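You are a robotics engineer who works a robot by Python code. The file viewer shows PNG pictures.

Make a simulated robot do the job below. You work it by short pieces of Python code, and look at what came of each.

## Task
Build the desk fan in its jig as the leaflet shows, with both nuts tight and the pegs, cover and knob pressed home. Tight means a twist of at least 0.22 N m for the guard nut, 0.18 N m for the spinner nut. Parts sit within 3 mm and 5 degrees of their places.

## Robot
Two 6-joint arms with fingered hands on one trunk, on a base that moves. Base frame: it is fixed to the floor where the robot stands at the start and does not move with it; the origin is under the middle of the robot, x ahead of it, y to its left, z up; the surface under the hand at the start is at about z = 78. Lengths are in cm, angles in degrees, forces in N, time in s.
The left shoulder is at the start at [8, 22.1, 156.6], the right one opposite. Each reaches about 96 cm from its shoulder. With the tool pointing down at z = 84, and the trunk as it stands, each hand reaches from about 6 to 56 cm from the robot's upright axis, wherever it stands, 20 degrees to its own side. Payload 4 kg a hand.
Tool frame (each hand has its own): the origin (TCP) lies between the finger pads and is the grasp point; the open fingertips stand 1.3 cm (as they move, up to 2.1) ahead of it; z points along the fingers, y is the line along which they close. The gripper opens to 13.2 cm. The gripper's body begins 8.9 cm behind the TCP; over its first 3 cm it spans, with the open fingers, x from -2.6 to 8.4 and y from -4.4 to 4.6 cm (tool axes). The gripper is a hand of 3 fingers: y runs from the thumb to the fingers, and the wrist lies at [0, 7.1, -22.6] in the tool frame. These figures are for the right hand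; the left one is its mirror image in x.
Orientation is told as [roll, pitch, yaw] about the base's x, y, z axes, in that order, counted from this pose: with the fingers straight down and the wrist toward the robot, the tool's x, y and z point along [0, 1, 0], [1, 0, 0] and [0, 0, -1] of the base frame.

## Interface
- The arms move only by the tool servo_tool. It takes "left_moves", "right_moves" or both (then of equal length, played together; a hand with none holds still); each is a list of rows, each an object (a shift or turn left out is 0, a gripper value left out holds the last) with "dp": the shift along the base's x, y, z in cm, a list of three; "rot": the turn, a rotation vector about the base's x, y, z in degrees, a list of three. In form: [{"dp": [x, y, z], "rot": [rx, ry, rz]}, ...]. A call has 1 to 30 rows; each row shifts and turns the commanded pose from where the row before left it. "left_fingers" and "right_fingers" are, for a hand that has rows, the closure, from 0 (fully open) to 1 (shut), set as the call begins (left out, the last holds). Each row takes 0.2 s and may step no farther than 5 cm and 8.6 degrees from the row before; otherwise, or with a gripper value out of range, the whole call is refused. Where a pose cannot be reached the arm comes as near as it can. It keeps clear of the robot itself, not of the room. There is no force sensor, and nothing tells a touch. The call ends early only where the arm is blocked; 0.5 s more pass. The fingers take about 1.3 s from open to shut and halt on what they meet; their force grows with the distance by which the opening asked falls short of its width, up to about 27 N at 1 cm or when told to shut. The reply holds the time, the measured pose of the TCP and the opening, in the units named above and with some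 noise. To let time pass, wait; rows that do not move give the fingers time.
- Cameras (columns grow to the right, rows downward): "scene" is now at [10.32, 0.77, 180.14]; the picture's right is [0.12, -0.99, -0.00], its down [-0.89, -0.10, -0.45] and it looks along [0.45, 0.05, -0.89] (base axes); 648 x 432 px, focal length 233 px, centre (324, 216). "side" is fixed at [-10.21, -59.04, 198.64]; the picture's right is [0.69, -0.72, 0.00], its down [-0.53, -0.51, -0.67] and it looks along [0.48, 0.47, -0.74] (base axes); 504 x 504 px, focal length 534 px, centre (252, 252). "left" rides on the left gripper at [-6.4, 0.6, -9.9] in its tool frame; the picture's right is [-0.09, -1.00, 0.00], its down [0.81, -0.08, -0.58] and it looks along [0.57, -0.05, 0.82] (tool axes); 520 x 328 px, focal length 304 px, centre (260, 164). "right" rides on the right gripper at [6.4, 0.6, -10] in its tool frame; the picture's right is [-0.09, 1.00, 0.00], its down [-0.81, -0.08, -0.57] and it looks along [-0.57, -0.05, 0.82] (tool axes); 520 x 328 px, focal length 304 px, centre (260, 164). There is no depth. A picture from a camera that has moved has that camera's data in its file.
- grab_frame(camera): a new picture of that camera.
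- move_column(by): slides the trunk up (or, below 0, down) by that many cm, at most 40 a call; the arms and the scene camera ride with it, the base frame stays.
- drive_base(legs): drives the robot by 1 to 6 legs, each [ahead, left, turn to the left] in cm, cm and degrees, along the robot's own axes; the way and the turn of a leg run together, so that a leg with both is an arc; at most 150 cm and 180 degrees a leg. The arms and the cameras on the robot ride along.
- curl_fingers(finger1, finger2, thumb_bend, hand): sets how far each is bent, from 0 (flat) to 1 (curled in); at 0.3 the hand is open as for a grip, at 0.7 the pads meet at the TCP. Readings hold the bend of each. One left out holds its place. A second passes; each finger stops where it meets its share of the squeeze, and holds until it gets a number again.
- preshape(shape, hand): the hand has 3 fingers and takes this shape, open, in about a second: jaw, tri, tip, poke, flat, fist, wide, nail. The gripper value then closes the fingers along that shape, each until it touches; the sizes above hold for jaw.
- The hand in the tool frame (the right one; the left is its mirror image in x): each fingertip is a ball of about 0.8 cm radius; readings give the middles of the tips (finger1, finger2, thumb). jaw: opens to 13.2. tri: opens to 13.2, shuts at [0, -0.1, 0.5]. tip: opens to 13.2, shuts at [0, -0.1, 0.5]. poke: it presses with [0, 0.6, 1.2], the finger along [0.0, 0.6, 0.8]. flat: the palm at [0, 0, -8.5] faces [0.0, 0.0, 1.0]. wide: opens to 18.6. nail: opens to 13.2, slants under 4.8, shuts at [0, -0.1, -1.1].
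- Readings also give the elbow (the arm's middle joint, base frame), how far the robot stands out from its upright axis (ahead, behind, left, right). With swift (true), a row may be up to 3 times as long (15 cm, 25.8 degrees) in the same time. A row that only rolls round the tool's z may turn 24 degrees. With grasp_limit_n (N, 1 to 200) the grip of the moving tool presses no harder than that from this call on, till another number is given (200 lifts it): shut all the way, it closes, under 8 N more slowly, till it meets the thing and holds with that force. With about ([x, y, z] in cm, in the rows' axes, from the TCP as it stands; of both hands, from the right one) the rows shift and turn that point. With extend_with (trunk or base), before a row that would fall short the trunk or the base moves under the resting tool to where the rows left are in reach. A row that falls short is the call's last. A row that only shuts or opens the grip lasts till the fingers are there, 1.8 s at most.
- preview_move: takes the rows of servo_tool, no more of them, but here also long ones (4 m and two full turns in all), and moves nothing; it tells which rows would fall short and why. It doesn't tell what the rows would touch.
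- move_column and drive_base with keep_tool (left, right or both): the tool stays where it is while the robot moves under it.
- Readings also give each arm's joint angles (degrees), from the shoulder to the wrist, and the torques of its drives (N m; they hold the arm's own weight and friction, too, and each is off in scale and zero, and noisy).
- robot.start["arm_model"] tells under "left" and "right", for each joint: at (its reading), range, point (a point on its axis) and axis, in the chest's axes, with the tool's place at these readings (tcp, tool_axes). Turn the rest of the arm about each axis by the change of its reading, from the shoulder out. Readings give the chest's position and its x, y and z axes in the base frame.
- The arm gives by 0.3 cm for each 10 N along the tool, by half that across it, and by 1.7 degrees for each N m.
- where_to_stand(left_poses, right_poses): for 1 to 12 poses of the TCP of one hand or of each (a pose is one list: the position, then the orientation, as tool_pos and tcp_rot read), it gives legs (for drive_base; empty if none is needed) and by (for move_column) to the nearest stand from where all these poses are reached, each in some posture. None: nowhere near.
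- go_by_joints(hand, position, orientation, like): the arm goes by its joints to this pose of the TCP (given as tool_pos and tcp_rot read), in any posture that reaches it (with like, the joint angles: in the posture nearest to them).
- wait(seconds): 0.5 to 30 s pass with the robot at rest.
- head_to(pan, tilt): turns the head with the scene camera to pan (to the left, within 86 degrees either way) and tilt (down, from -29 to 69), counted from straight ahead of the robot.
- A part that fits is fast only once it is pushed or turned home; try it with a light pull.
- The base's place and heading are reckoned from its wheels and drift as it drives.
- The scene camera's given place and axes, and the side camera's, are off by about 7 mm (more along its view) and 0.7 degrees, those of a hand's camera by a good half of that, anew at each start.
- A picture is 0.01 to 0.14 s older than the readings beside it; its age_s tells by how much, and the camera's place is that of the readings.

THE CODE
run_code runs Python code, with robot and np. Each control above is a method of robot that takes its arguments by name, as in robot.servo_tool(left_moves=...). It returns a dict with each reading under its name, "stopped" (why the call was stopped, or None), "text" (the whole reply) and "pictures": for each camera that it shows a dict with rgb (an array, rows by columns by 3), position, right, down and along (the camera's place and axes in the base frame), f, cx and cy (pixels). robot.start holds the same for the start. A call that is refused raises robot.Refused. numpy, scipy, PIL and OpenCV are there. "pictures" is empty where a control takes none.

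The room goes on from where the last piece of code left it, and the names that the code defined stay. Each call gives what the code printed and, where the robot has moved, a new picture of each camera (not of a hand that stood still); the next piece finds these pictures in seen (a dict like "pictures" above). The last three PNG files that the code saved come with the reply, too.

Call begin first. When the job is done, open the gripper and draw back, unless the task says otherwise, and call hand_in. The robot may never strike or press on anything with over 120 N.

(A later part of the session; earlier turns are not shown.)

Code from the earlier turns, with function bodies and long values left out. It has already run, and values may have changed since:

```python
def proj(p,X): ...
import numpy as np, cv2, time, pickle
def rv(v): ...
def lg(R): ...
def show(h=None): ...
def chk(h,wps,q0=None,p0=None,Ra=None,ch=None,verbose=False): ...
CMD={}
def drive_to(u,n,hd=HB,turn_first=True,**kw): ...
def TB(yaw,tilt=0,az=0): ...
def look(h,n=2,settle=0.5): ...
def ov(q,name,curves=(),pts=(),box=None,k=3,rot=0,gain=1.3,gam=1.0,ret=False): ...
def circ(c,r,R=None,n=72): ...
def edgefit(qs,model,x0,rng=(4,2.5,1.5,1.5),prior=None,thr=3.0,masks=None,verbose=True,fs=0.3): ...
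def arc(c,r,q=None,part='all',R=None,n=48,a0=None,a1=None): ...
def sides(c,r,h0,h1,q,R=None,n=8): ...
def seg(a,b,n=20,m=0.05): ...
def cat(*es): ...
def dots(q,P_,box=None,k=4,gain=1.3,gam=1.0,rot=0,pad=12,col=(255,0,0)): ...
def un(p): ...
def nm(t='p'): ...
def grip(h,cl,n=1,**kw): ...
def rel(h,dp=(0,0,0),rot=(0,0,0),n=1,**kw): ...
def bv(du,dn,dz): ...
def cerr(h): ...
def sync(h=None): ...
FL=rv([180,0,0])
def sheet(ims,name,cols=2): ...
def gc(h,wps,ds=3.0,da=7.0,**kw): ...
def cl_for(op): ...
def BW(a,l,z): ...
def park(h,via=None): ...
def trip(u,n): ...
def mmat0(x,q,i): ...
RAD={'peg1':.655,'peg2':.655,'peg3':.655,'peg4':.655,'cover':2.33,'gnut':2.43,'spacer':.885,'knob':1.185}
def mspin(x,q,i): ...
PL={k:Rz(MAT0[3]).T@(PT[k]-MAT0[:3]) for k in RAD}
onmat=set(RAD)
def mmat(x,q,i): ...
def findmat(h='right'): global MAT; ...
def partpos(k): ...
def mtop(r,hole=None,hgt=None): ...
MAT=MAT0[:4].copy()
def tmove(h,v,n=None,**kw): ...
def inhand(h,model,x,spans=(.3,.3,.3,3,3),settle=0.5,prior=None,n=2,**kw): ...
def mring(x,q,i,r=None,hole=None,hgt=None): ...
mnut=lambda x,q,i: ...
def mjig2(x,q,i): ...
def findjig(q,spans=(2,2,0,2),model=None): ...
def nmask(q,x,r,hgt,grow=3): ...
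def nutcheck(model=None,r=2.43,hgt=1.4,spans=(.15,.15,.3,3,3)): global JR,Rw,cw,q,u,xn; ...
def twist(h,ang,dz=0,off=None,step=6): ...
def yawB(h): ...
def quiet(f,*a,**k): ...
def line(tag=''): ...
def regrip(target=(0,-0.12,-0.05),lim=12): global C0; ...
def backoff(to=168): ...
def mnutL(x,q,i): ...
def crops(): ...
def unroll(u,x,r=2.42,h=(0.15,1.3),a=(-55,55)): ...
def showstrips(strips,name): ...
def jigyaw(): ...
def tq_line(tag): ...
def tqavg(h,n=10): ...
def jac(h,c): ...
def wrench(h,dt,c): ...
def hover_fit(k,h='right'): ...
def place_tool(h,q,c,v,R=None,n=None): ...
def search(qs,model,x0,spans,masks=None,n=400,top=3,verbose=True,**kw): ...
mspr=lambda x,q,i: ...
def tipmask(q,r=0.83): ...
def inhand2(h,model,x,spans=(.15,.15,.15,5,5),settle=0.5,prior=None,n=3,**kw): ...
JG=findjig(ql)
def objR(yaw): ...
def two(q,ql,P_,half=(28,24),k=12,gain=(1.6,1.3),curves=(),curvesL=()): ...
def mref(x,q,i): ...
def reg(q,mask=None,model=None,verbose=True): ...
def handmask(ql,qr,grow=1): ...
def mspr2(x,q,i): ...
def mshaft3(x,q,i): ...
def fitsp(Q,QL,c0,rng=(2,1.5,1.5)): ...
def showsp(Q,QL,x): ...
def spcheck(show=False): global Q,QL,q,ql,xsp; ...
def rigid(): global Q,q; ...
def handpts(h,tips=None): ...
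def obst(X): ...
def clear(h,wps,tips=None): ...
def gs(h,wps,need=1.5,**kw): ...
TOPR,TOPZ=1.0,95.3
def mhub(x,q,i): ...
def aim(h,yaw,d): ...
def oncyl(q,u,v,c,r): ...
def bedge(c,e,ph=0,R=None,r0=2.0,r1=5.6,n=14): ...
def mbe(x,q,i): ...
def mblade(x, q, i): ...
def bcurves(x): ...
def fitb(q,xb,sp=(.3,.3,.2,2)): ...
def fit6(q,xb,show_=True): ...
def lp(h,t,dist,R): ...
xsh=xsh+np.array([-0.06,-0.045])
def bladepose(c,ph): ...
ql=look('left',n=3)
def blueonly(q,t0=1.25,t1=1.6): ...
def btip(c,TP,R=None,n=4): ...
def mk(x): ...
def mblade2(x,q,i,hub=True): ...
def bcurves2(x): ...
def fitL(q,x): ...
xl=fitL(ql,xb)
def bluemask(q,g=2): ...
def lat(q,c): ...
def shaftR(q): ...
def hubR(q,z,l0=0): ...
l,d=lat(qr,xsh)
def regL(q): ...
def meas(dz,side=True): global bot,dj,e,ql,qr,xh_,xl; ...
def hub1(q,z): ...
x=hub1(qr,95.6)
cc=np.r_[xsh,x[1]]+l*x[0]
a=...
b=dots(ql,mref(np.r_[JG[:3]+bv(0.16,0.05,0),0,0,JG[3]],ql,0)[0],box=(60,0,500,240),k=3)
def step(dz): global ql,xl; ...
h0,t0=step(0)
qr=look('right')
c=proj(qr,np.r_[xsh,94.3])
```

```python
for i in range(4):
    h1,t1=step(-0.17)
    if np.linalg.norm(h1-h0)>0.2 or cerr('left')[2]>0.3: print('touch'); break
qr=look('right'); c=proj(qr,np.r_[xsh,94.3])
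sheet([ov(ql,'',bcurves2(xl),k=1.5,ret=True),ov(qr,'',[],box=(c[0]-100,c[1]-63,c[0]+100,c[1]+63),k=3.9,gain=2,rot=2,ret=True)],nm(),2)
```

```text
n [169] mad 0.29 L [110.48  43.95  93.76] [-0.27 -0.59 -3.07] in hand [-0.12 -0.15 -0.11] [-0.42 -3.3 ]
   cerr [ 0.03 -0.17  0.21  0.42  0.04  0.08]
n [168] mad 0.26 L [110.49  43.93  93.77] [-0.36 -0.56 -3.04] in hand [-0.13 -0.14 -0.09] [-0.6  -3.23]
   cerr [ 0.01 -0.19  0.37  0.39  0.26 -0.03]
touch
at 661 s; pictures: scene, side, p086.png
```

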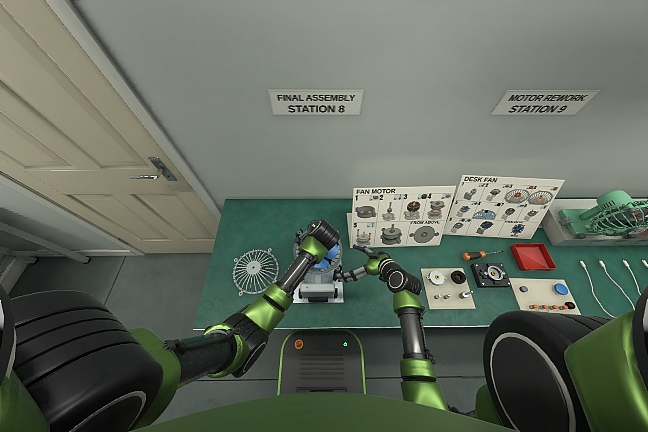

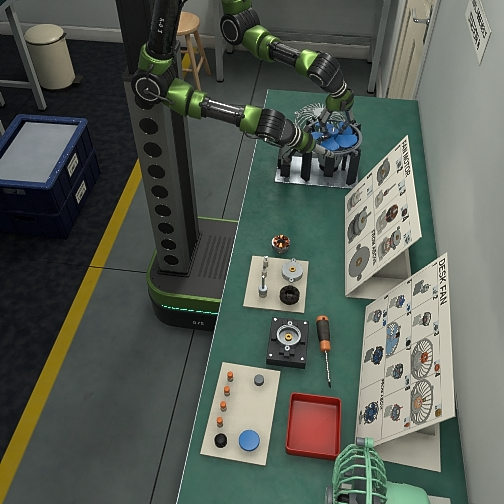

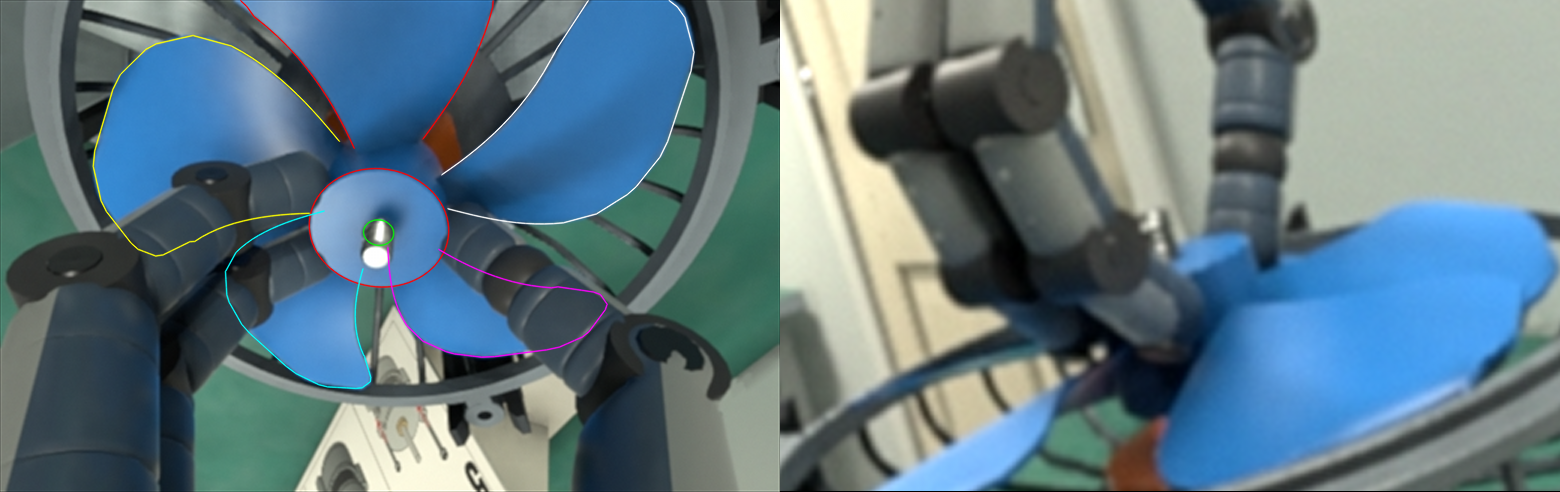

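```python
rel('left',[0,0,0.32],n=1)
grip('left',cl_for(5.0),n=4)
rel('left',[0,0,3.0],n=4)
ql=look('left',n=3); xl=fitL(ql,xl)
rel('left',[0,0,6.0],n=3)
grip('left',0.0,n=4)
qr=look('right',n=4); c=proj(qr,np.r_[xsh,94.0])
ov(qr,nm(),[],box=(c[0]-60,c[1]-40,c[0]+60,c[1]+40),k=10,gain=2,rot=2)
ov(ql,nm(),bcurves2(xl),k=2.2)
```

```text
grip 0.621 open 4.98 [[-1.15, 3.32, 0.54], [1.27, 3.29, 0.65], [-0.05, -3.46, 0.38]] [0.55, 0.55, 0.55]
n [187] mad 0.26 L [110.43  43.99  93.8 ] [-0.03  0.06 -2.16] in hand [-0.06 -0.02 -2.84] [-0.73 -2.6 ]
grip 0.0 open 13.18 [[-1.2, 7.42, 0.44], [1.15, 7.4, 0.5], [-0.01, -7.47, 0.42]] [0.3, 0.3, 0.3]
at 669 s; pictures: scene, left, side, p087.png, p088.png
```

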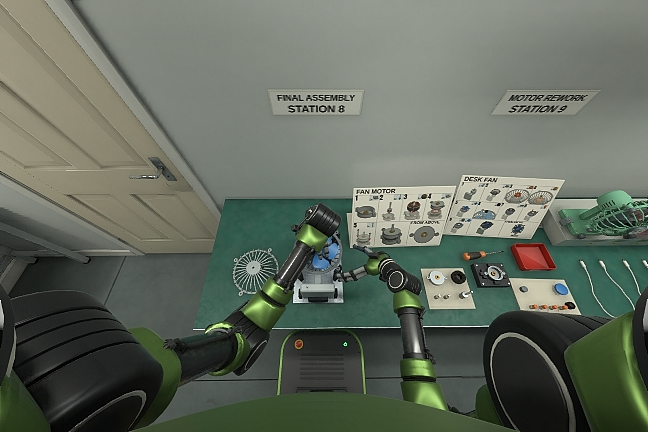

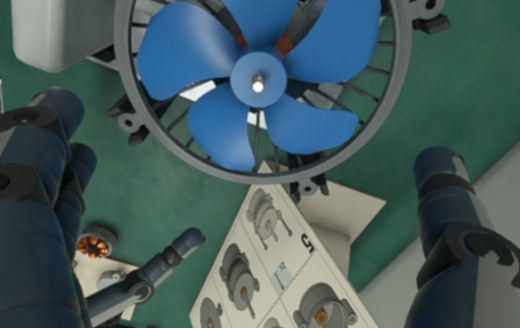

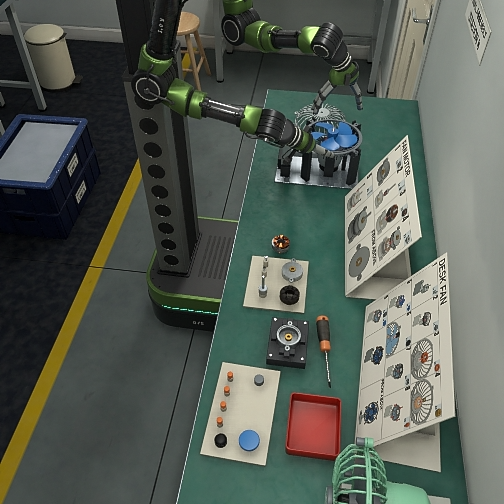

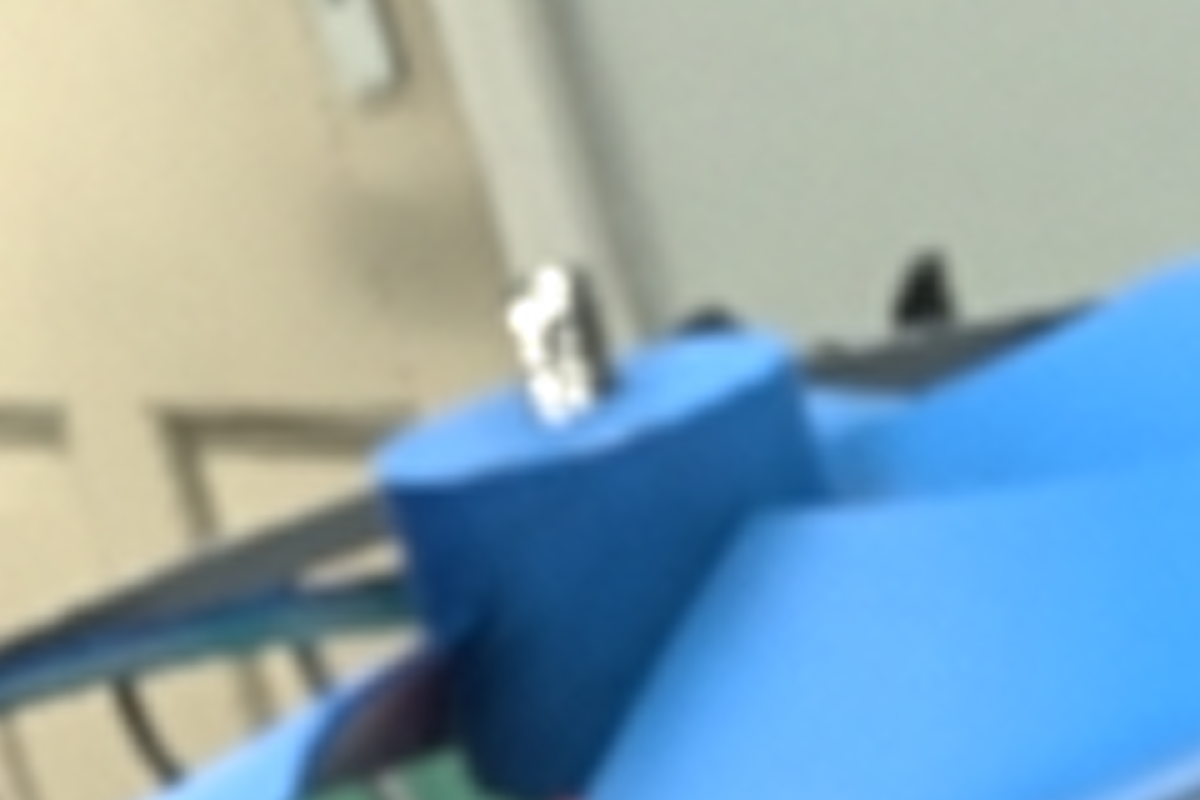

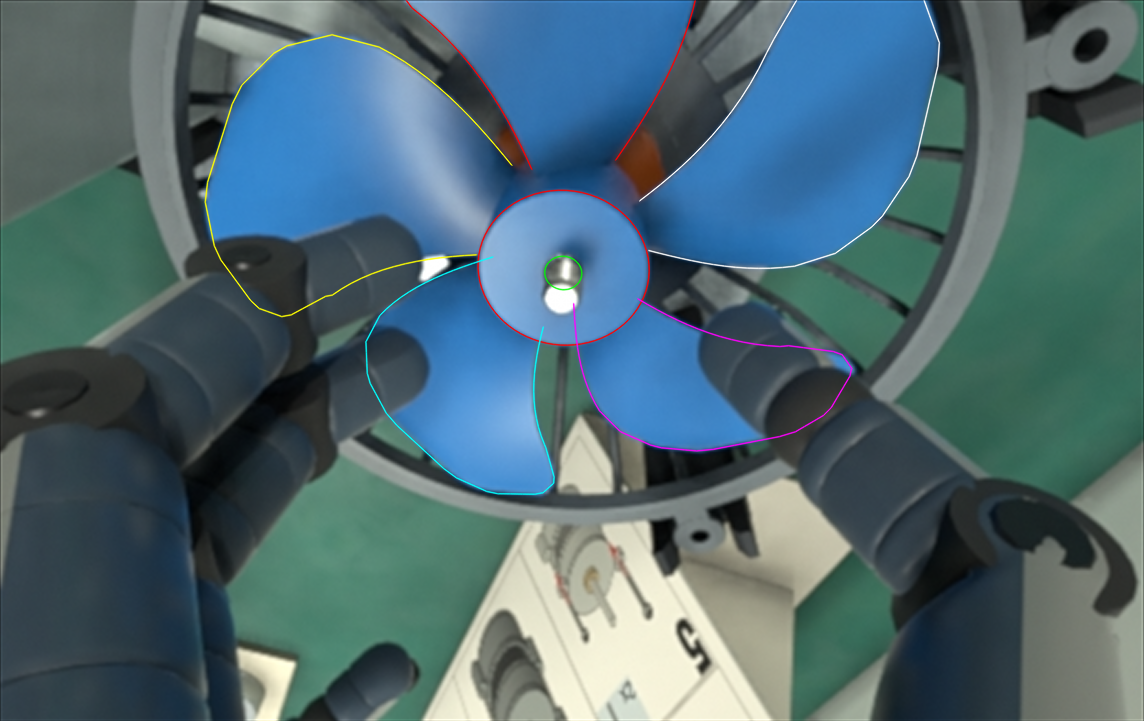

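```python
REFHUB=False
BZ=93.78
print('TOPR,TOPZ',TOPR,TOPZ)
p,R=CMD['right']; gc('right',[(p+bv(-4,-2,8),R)])
p,R=CMD['left']; gc('left',[(p+bv(6,0,8),R)])
park('left'); park('right')
drive_to(108,-11)
trip(34,-12); show()
```

```text
TOPR,TOPZ 1.0 95.3
base u,n [107.96 -11.06] -53.4
base u,n [ 35.95 -11.72] -52.2
left pos [68.53, 10.58, 110.1] rot [16.7, 6.5, -163.6] open 13.18 q [-7.4, -14.4, 0.0, 130.2, -40.5, -86.4, -106.8] tq [1.01, 4.13, 0.72, 8.87, -0.61, 0.62, 0.17]
right pos [28.68, -19.93, 110.1] rot [-16.9, 6.8, 58.5] open 12.98 q [-7.6, -14.2, 0.0, 129.9, -40.9, -86.4, -106.6] tq [-0.01, 4.28, -0.05, 8.46, -0.37, 0.34, 0.16]
t 682.7 base [22.01, 30.72, -52.2] chest [21.86, 30.32, 156.52]
at 683 s; pictures: scene, right, left, side
```

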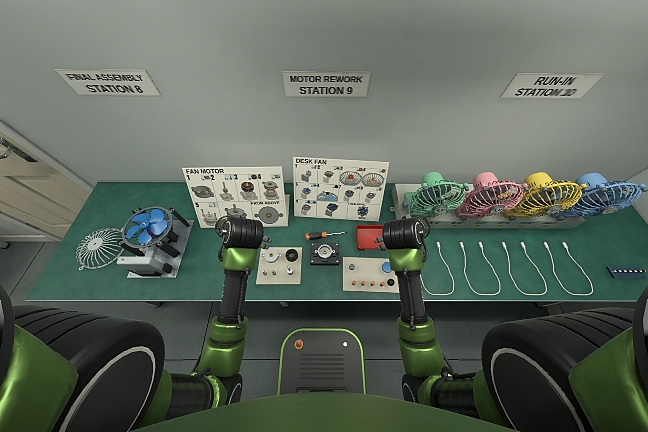

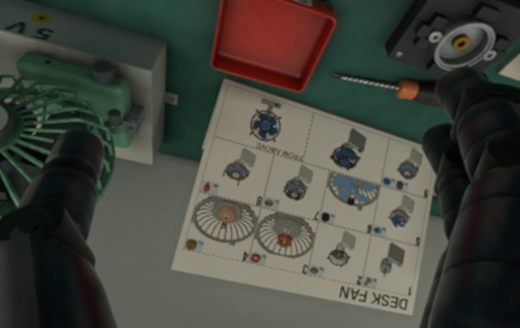

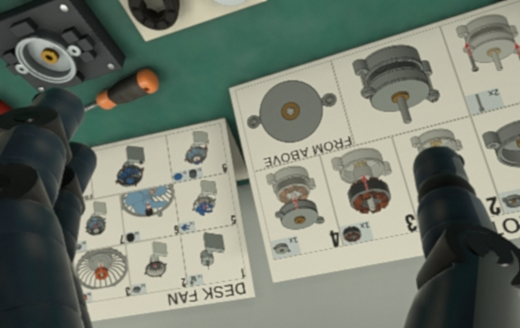

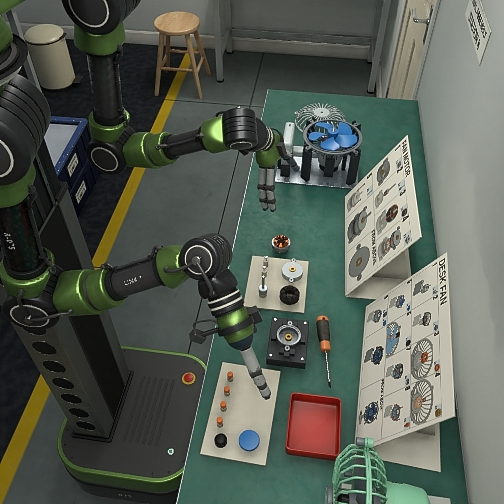

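```python
import os,glob
print(os.getcwd(), [f for f in sorted(glob.glob('*.png'),key=os.path.getmtime) if not f.startswith('p0')][:80])
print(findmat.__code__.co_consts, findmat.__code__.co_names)
r=findmat(); print(un(MAT[:3]),MAT[3]); print(PL,RAD,onmat)
```

```text
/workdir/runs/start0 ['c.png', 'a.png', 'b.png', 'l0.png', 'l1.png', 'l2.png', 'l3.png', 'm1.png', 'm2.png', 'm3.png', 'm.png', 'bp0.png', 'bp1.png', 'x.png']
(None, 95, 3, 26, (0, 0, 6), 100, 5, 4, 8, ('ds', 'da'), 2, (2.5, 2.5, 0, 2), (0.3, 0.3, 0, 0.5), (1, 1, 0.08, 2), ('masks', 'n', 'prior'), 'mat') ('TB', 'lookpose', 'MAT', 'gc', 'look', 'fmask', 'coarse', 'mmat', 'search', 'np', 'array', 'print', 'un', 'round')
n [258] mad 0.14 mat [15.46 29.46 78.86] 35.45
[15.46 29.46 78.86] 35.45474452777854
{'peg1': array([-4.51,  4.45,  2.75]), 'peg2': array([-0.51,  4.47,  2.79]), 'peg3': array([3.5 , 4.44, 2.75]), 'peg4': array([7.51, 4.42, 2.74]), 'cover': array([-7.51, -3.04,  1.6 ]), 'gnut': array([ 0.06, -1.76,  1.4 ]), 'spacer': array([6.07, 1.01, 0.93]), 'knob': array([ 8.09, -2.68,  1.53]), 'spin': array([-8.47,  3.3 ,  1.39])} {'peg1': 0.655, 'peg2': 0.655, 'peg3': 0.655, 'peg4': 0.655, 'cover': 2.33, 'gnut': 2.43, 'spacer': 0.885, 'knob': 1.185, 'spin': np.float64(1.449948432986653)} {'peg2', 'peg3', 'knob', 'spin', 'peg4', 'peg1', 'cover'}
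at 685 s; pictures: scene, right, side
```

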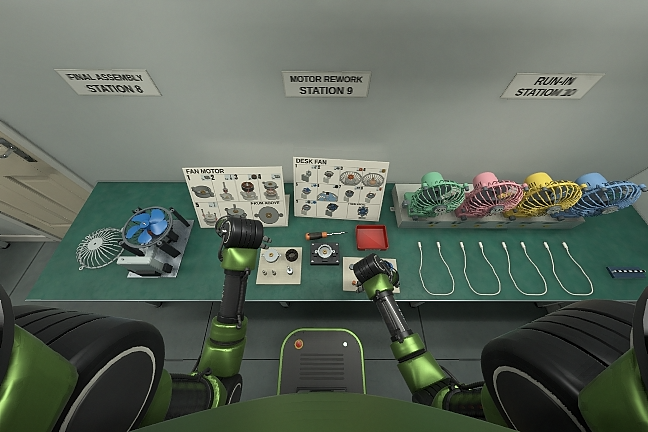

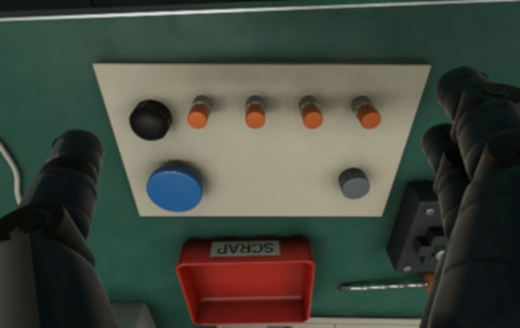

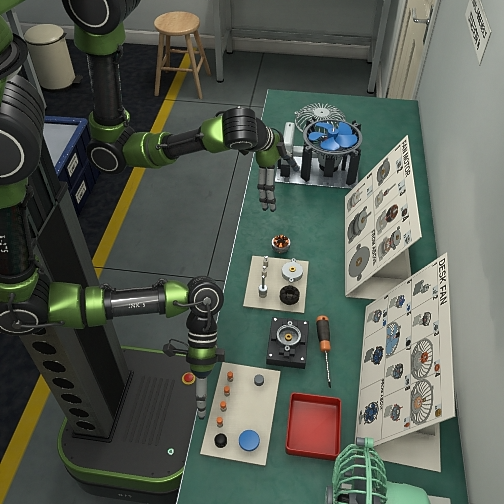

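View /workdir/runs/start0/l2.png

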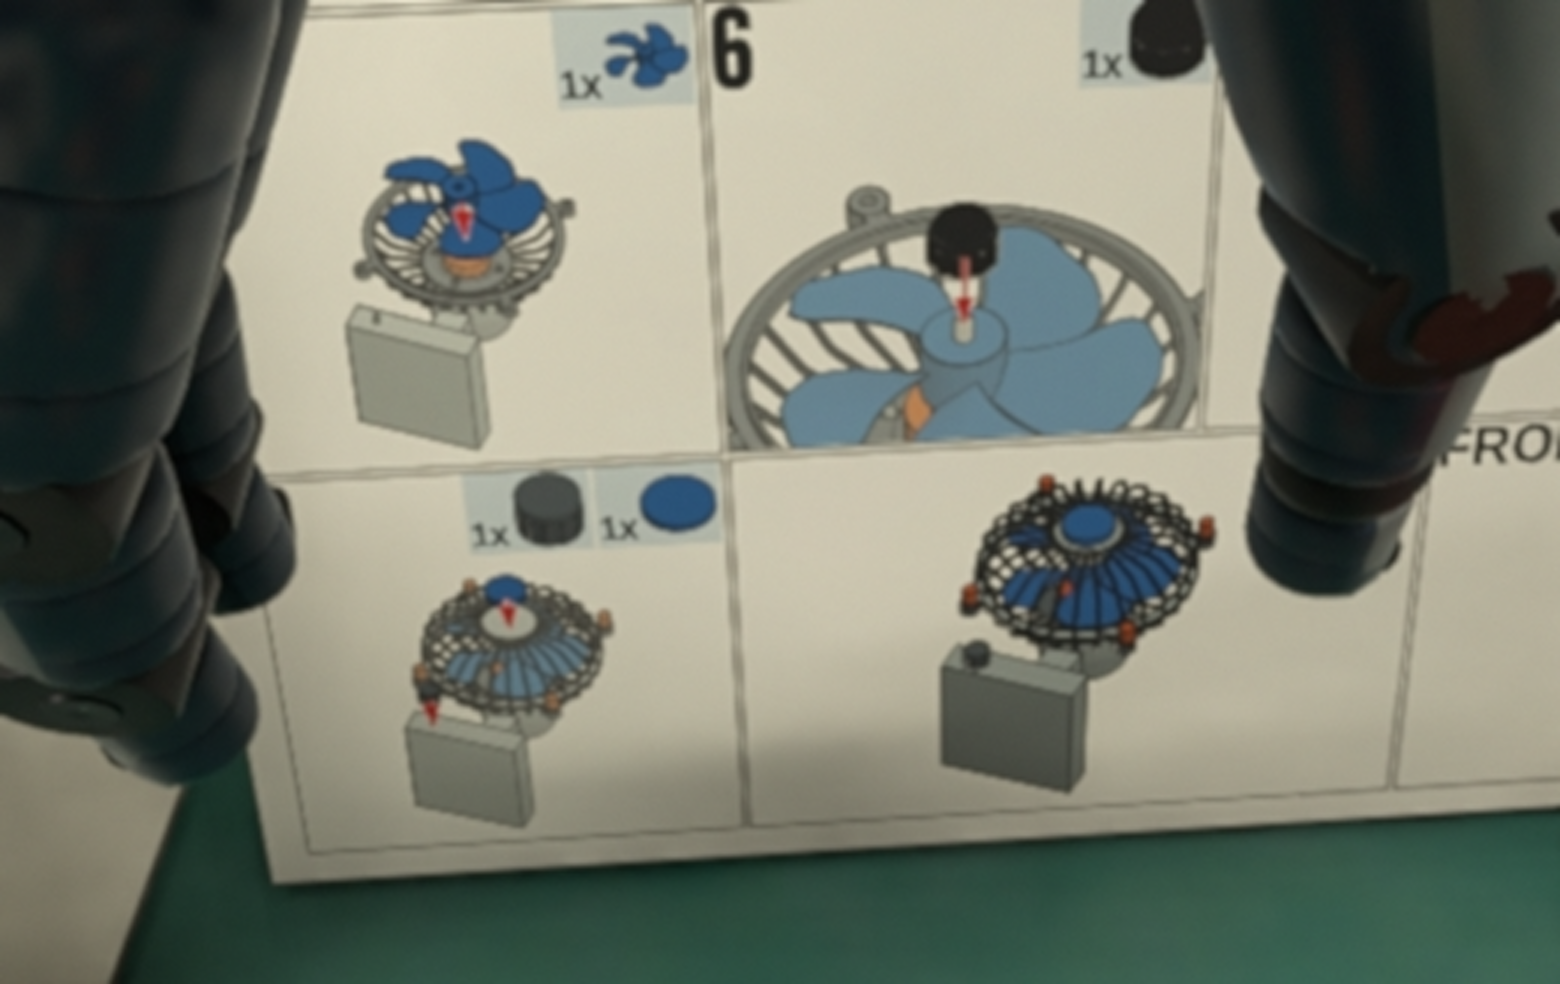

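View /workdir/runs/start0/l3.png

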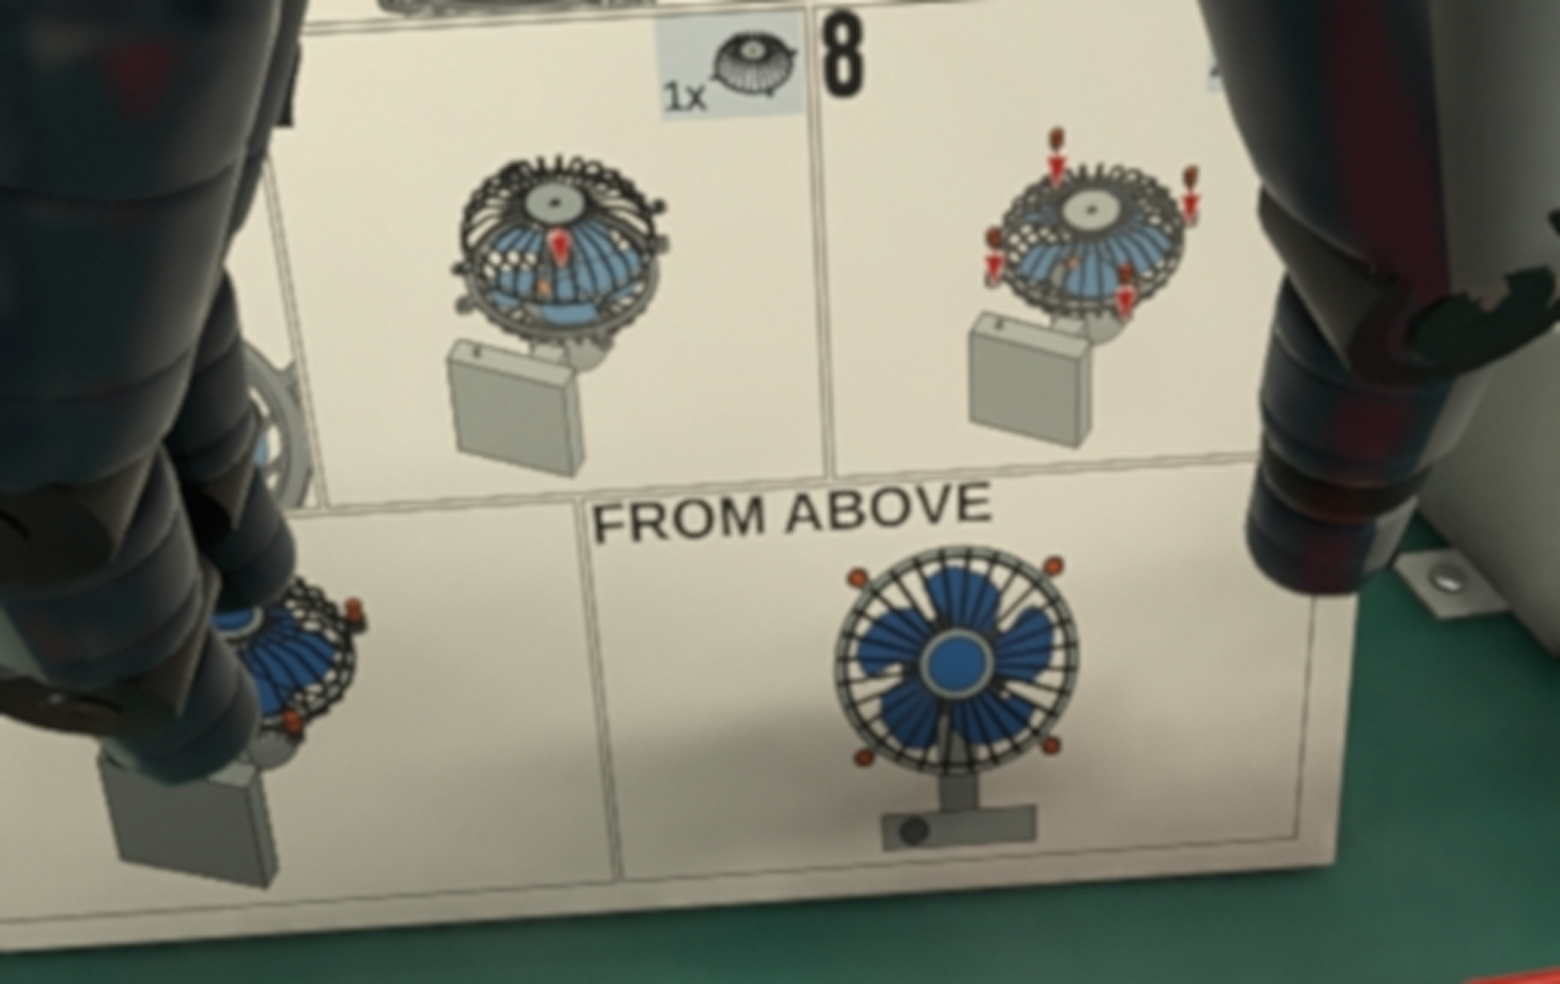

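View /workdir/runs/start0/l1.png

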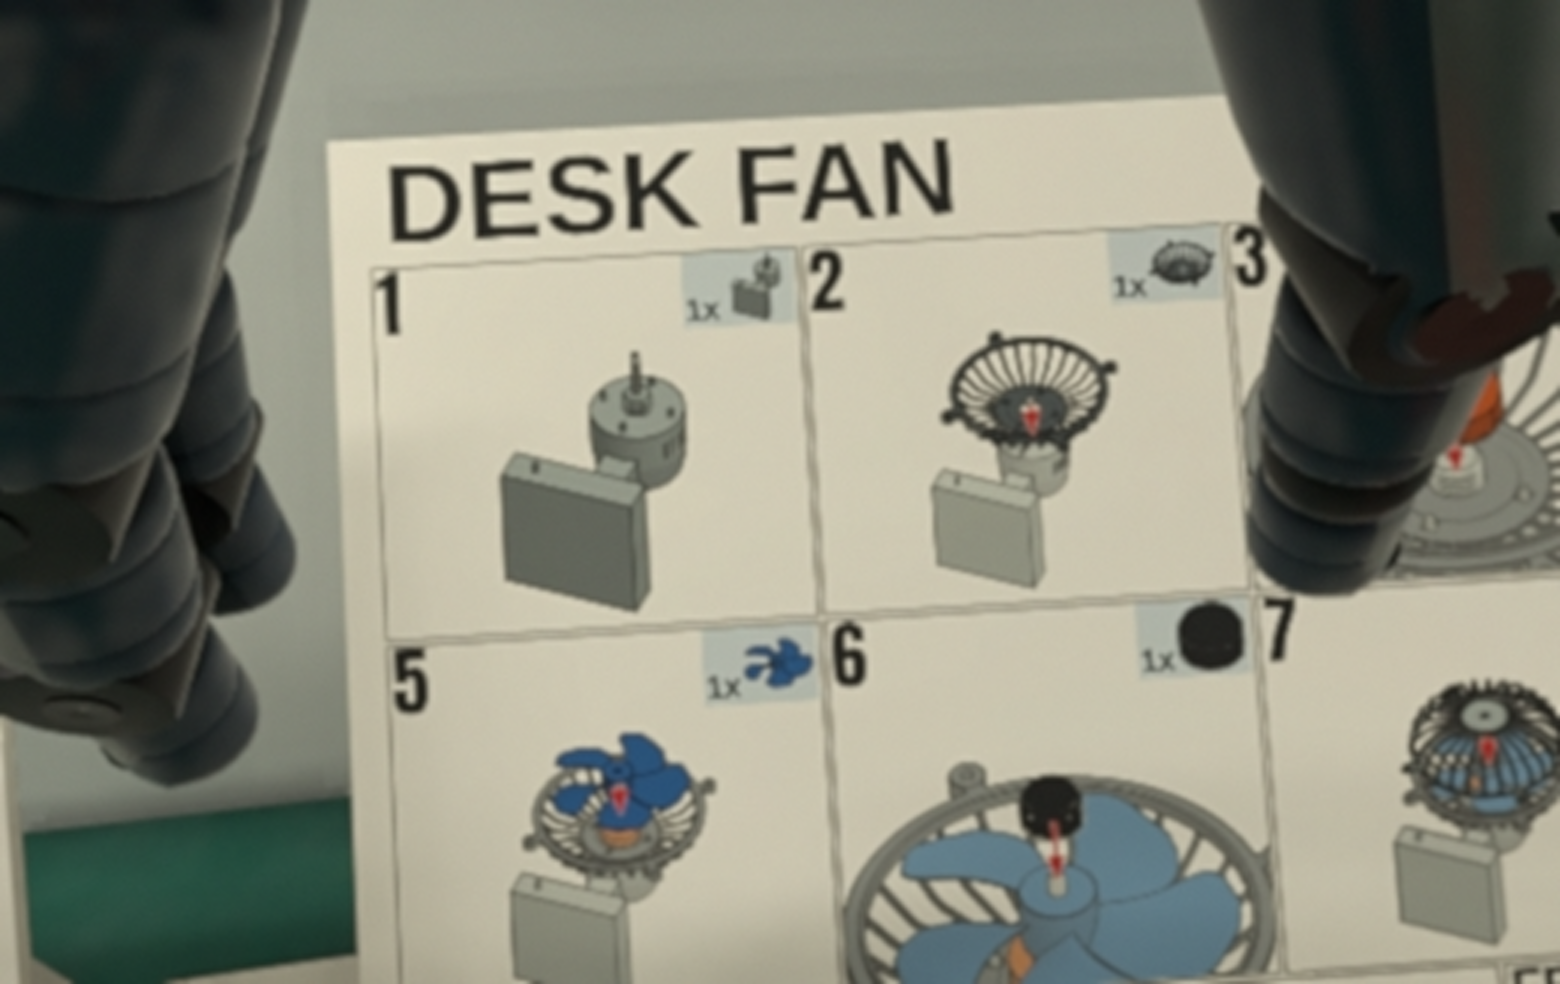

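```python
S0=partpos('spin'); print(un(S0))
sq=[]
for yaw,d,dist in [(100,bv(0.25,1,-0.9),19),(100,bv(0.2,1,-0.25),20)]:
    R=aim('right',yaw,d); p=lp('right',S0,dist,R)
    low=min((p+R@np.array(t))[2] for t in [[1.2,7.4,1.3],[-1.2,7.4,1.3],[0,-7.5,1.3],[8.4,0,-9],[8.4,4,-9],[8.4,-4,-9]])
    print(un(p),chk('right',[(p,R)]),low)
    if low>81: gc('right',[(p,R)]); sq.append(look('right',n=4))
ims=[]
for q in sq:
    c=proj(q,S0); ims.append(ov(q,'',[],box=(c[0]-40,c[1]-35,c[0]+40,c[1]+35),k=10,gain=2.5,gam=0.6,rot=2,ret=True))
sheet(ims,nm(),2)
```

```text
[ 7.04 26.04 80.24]
[ 5.68 20.54 84.59] (np.float64(0.0), np.float64(29.9), array([ 14., -27.,   0.,  98., -36., -48., -93.])) 82.81779864215625
[ 5.46 18.2  81.74] (np.float64(0.0), np.float64(33.5), array([ 43., -32.,   0.,  84., -48.,   4., -80.])) 80.02006097749488
at 687 s; pictures: scene, right, side, p089.png
```

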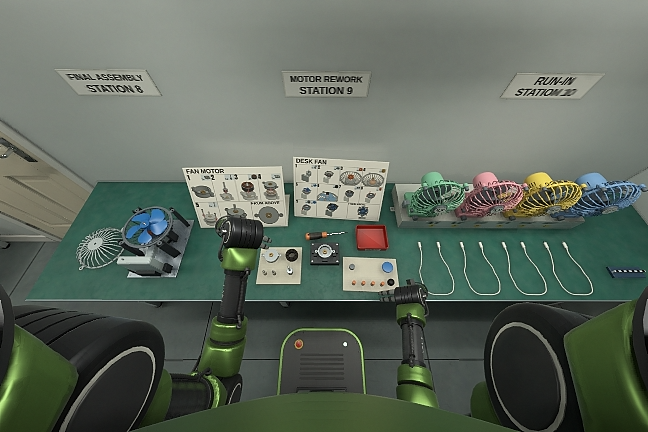

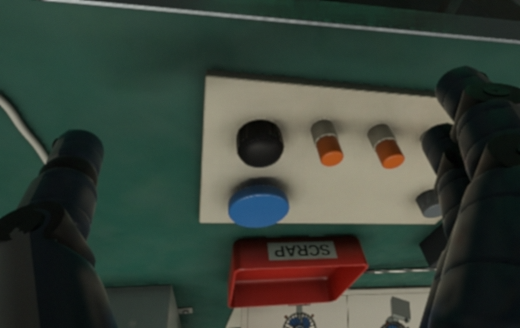

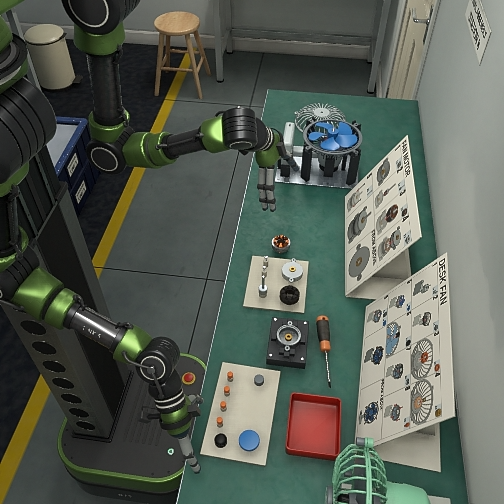

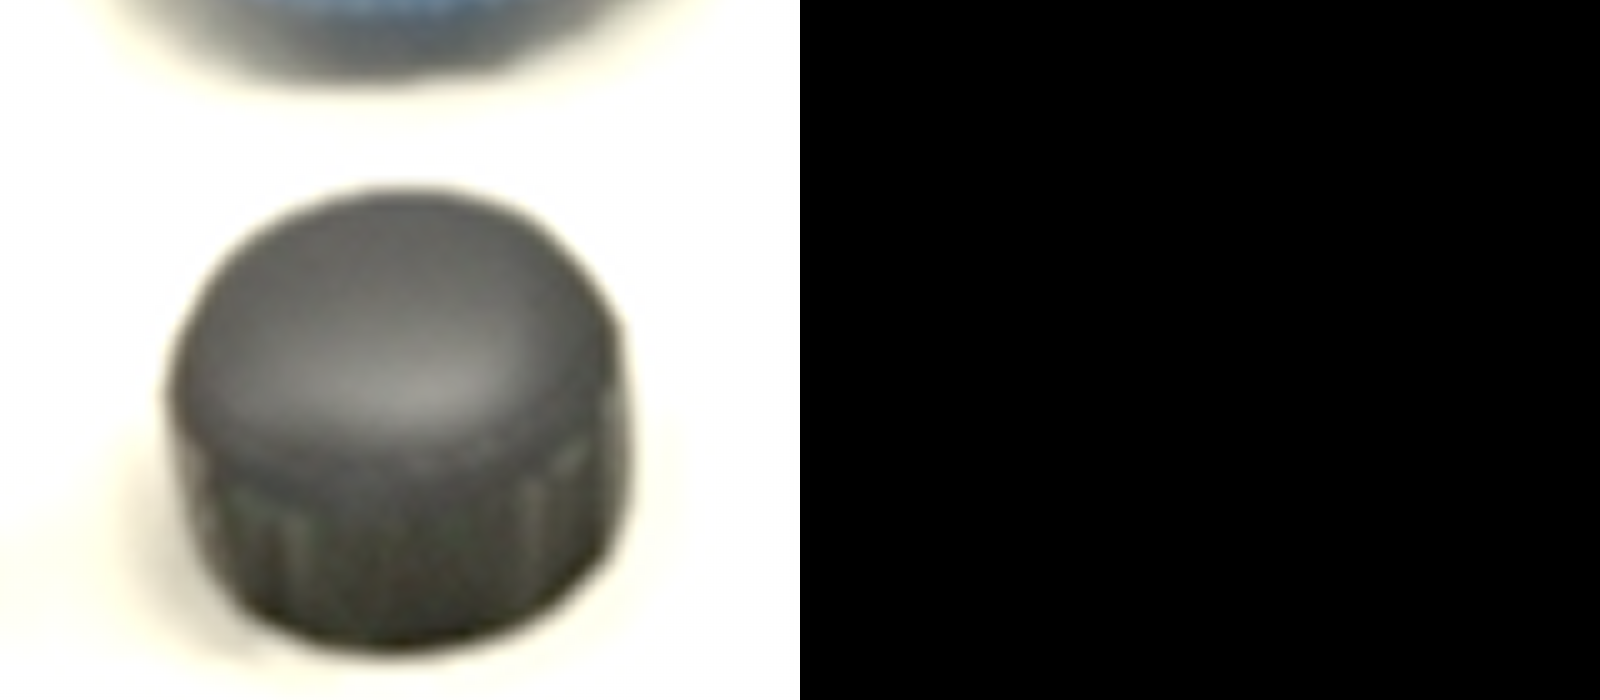

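```python
R=aim('right',100,bv(0.2,1,-0.3)); p=lp('right',S0+bv(2,0,0.7),20,R)
low=min((p+R@np.array(t))[2] for t in [[1.2,7.4,1.3],[-1.2,7.4,1.3],[0,-7.5,1.3],[8.4,0,-9],[8.4,4,-9],[8.4,-4,-9]])
print(un(p),chk('right',[(p,R)]),low,[un(p+R@np.array(t)) for t in [[1.2,7.4,1.3],[-1.2,7.4,1.3],[0,-7.5,1.3]]])
if low>80.8:
    gc('right',[(p,R)],ds=2,da=5); sq.append(look('right',n=5)); q=sq[-1]
    c=proj(q,S0+bv(3,0,0)); ov(q,nm(),[],box=(c[0]-100,c[1]-50,c[0]+100,c[1]+60),k=7,gain=1.6,gam=0.75,rot=2)
```

```text
[ 7.48 18.27 82.8 ] (np.float64(0.0), np.float64(31.2), array([ 25., -35.,   0.,  89., -80., -12., -39.])) 81.11579119377342 [array([14.65, 16.35, 81.12]), array([15.09, 18.17, 82.62]), array([ 0.42, 20.89, 81.71])]
right hand out of reach, approached as far as the arm can: row 3 (row 3: the arm would meet the robot's body; short by 0.6 cm and 4.0 degrees)
at 688 s; pictures: scene, right, side, p090.png
```

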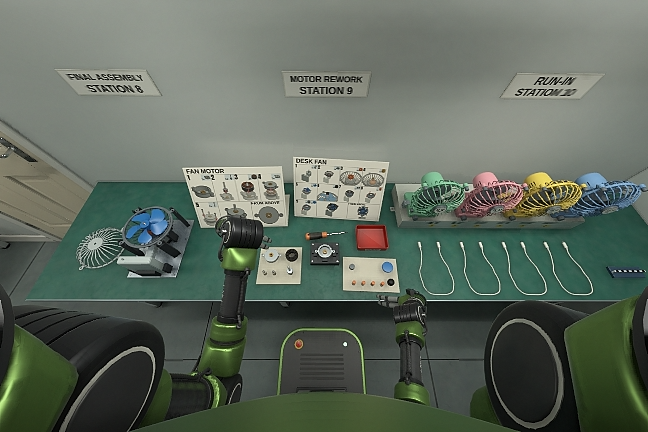

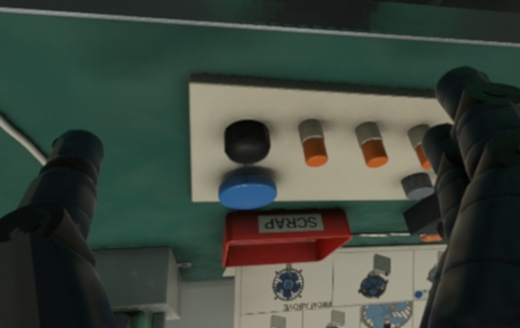

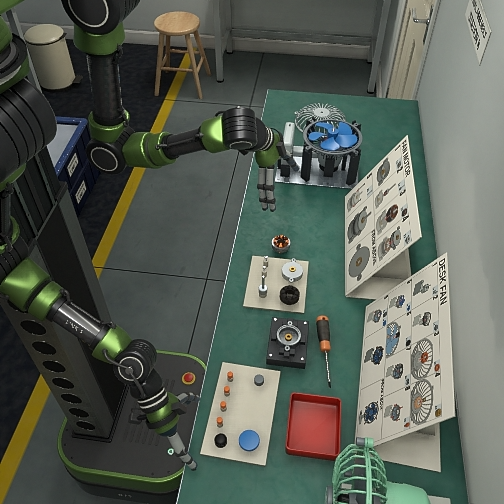

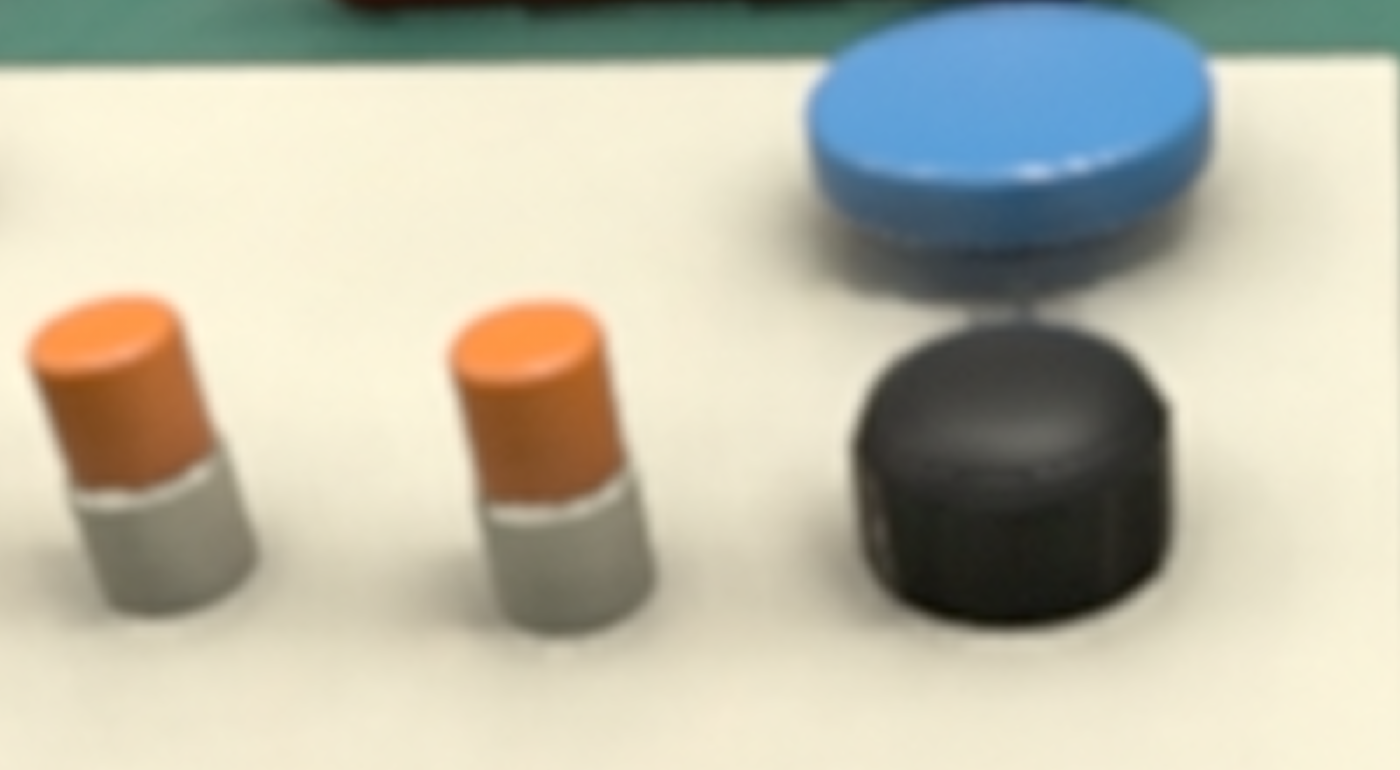

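```python
sync('right')
def domesil(c,R,a,b,q,n=30):
    # silhouette of the upper half of an ellipsoid
    S=np.diag([a,a,b]); e=np.linalg.inv(S)@R.T@(np.array(q['position'])-c); D=np.linalg.norm(e); e=e/D
    u=np.cross(e,[0,0,1.]); u/=np.linalg.norm(u); v=np.cross(u,e); v*=np.sign(v[2])
    t=np.radians(np.linspace(22,158,n)); rr=np.sqrt(1-1/D**2)
    P_=e/D+rr*(np.outer(np.cos(t),u)+np.outer(np.sin(t),v)); T_=-np.outer(np.sin(t),u)+np.outer(np.cos(t),v)
    T_=T_@S@R.T
    return c+P_@S@R.T,T_/np.linalg.norm(T_,axis=1)[:,None]
SP=[1.45,1.25,1.38,0.8]
def mspin(x,q,i,sp=None):
    r,hw,a,b=SP if sp is None else sp
    R=rv([x[3],x[4],0]) if len(x)>3 else np.eye(3); c=np.array(x[:3])   # c: centre of the underside
    return cat(arc(c,r,q,'near',R=R,n=30),sides(c,r,0.15,hw-0.1,q,R=R,n=6),domesil(c+R@[0,0,hw],R,a,b,q))
x0=np.r_[S0[:2],MAT[2],0,0,0,SP]
def mm(x,q,i): return mspin(np.array(x[:3])+(np.r_[x[3:5],0] if i else 0),q,i,x[6:])
xs=edgefit(sq,mm,x0,prior=np.array([1,1,.1,.1,.1,.1,.3,.3,.1,.3])); print(xs,un(xs[:3]))
ims=[]
for i,q in enumerate(sq): ims.append(dots(q,mm(xs,q,i)[0],k=10,gain=1.6,gam=0.75,rot=2))
sheet(ims,nm(),2)
SP=list(xs[6:]); SN=xs[:3].copy()
wp=[(CMD['right'][0]+bv(0,5,6),TB(95)),(SN+[0,0,8],TB(40)),(SN+[0,0,8],TB(-40)),(SN+[0,0,6],TB(-112))]
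print(chk('right',wp))
```

```text
n [57, 57] mad 0.09 [ 20.84 -16.58  79.26   0.01   0.05   0.     1.41   1.43   1.26   0.23] [ 6.98 25.7  79.26]
(np.float64(1.8), np.float64(0.0), array([ 27., -10.,   0.,  87.,  40., -83.,  79.]))
at 688 s; pictures: p091.png
```

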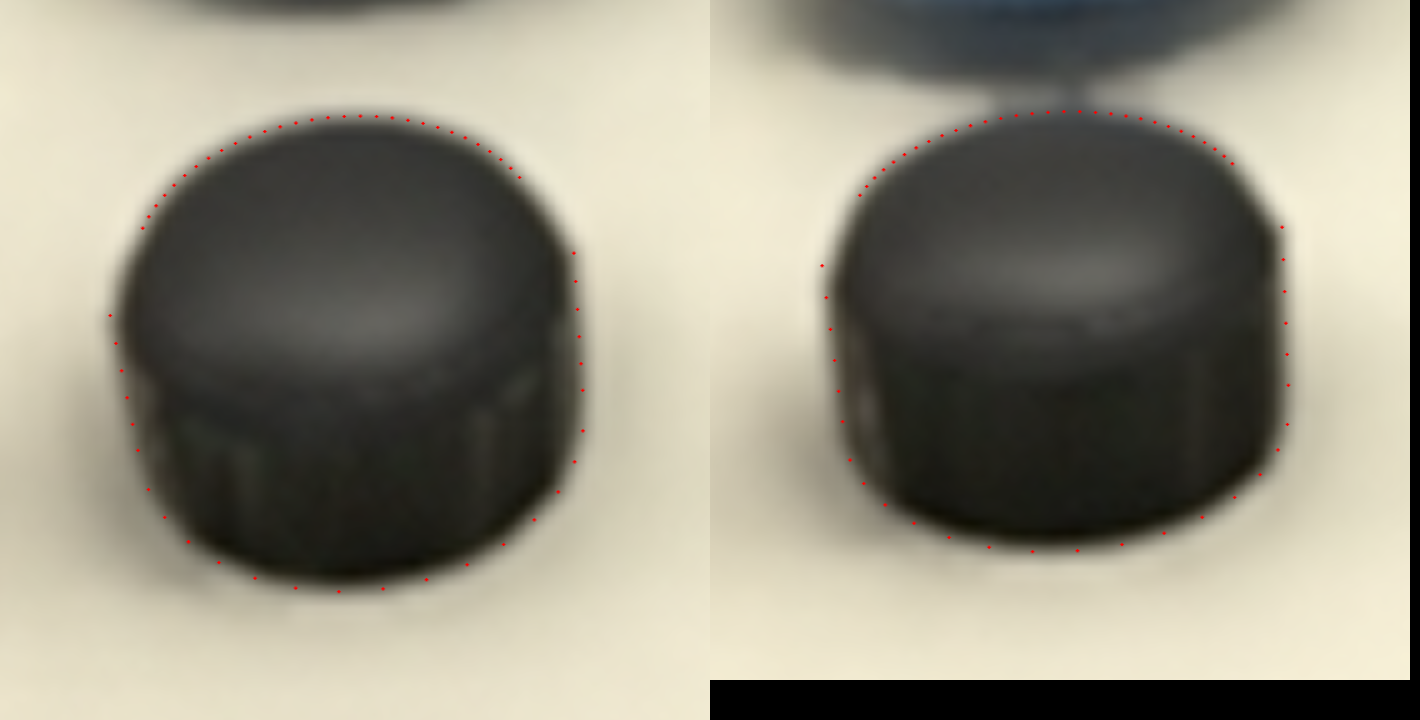

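```python
def mm(x,q,i): return mspin(np.r_[x[:2],78.9]+(np.r_[x[2:4],0] if i else 0),q,i,x[4:])
xs=edgefit(sq,mm,np.r_[xs[:2]+bv(0.1,0.4,0)[:2],0,0,1.45,1.45,1.3,0.3],rng=(6,4,2.5,1.5)); print(xs,un(np.r_[xs[:2],0]))
SP=list(xs[4:]); SN=np.r_[xs[:2],78.9]
for dn,z in [(0,6.5),(5,6.5),(8,6.5),(10,7)]:
    T_=SN+bv(0,dn,z)
    wp=[(CMD['right'][0]+bv(0,5,4),TB(95)),(T_,TB(90)),(T_,TB(20)),(T_,TB(-50)),(T_,TB(-112)),(SN+[0,0,6],TB(-112)),(SN+[0,0,1.5],TB(-112))]
    print(dn,z,chk('right',wp))
```

```text
n [57, 57] mad 0.12 [ 21.1  -16.8    0.1   -0.08   1.45   1.5    1.28   0.19] [ 7.06 26.03  0.  ]
0 6.5 (np.float64(0.69), np.float64(0.0), array([ 27.,  -6.,   0.,  75.,  41., -76.,  73.]))
5 6.5 (np.float64(0.02), np.float64(0.0), array([ 27.,  -6.,   0.,  75.,  41., -76.,  73.]))
8 6.5 (np.float64(0.0), np.float64(2.1), array([ 27.,  -6.,   0.,  75.,  41., -76.,  73.]))
10 7 (np.float64(0.0), np.float64(2.8), array([ 27.,  -6.,   0.,  75.,  41., -76.,  73.]))
at 688 s; pictures: none, as the robot has not moved
```

```python
gc('right',[(CMD['right'][0]+bv(0,4,5),TB(95,15,0) if False else rv(0.5*lg(TB(95)@CMD['right'][1].T))@CMD['right'][1]),(SN+bv(0,0,9),TB(95))])
grip('right',cl_for(3.6),n=4)
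T_=SN+bv(0,9,7)
gc('right',[(T_,TB(90)),(T_,TB(20)),(T_,TB(-50)),(T_,TB(-112)),(SN+[0,0,6],TB(-112)),(SN+[0,0,4.6],TB(-112))])
q=look('right',n=3)
def fitspin(q,x,sp=(.4,.4,.05)):
    x=search([q],lambda x,q,i:mspin(x,q,i),x[:3],list(sp),masks=[tipmask(q)],n=200,prior=np.array([1,1,0.05]))
    print(un(x),'in hand',FL@q['tR'].T@(x-q['tp']),cerr('right')); return x
SN=fitspin(q,SN); print(q['tips'])
sheet([dots(q,mspin(SN,q,0)[0],box=(130,20,400,260),k=4)],nm(),1)
```

```text
grip 0.727 open 3.7 [[1.2, 2.59, 0.47], [-1.21, 2.6, 0.5], [-0.03, -2.73, 0.39]] [0.6, 0.59, 0.59]
n [56] mad 0.23 [ 7.   25.86 78.92] in hand [-0.29 -0.3  -4.67] [0.1  0.14 0.13 0.04 0.45 0.2 ]
[[ 1.2   2.59  0.47]
 [-1.21  2.6   0.5 ]
 [-0.03 -2.73  0.39]]
at 702 s; pictures: scene, right, side, p092.png
```

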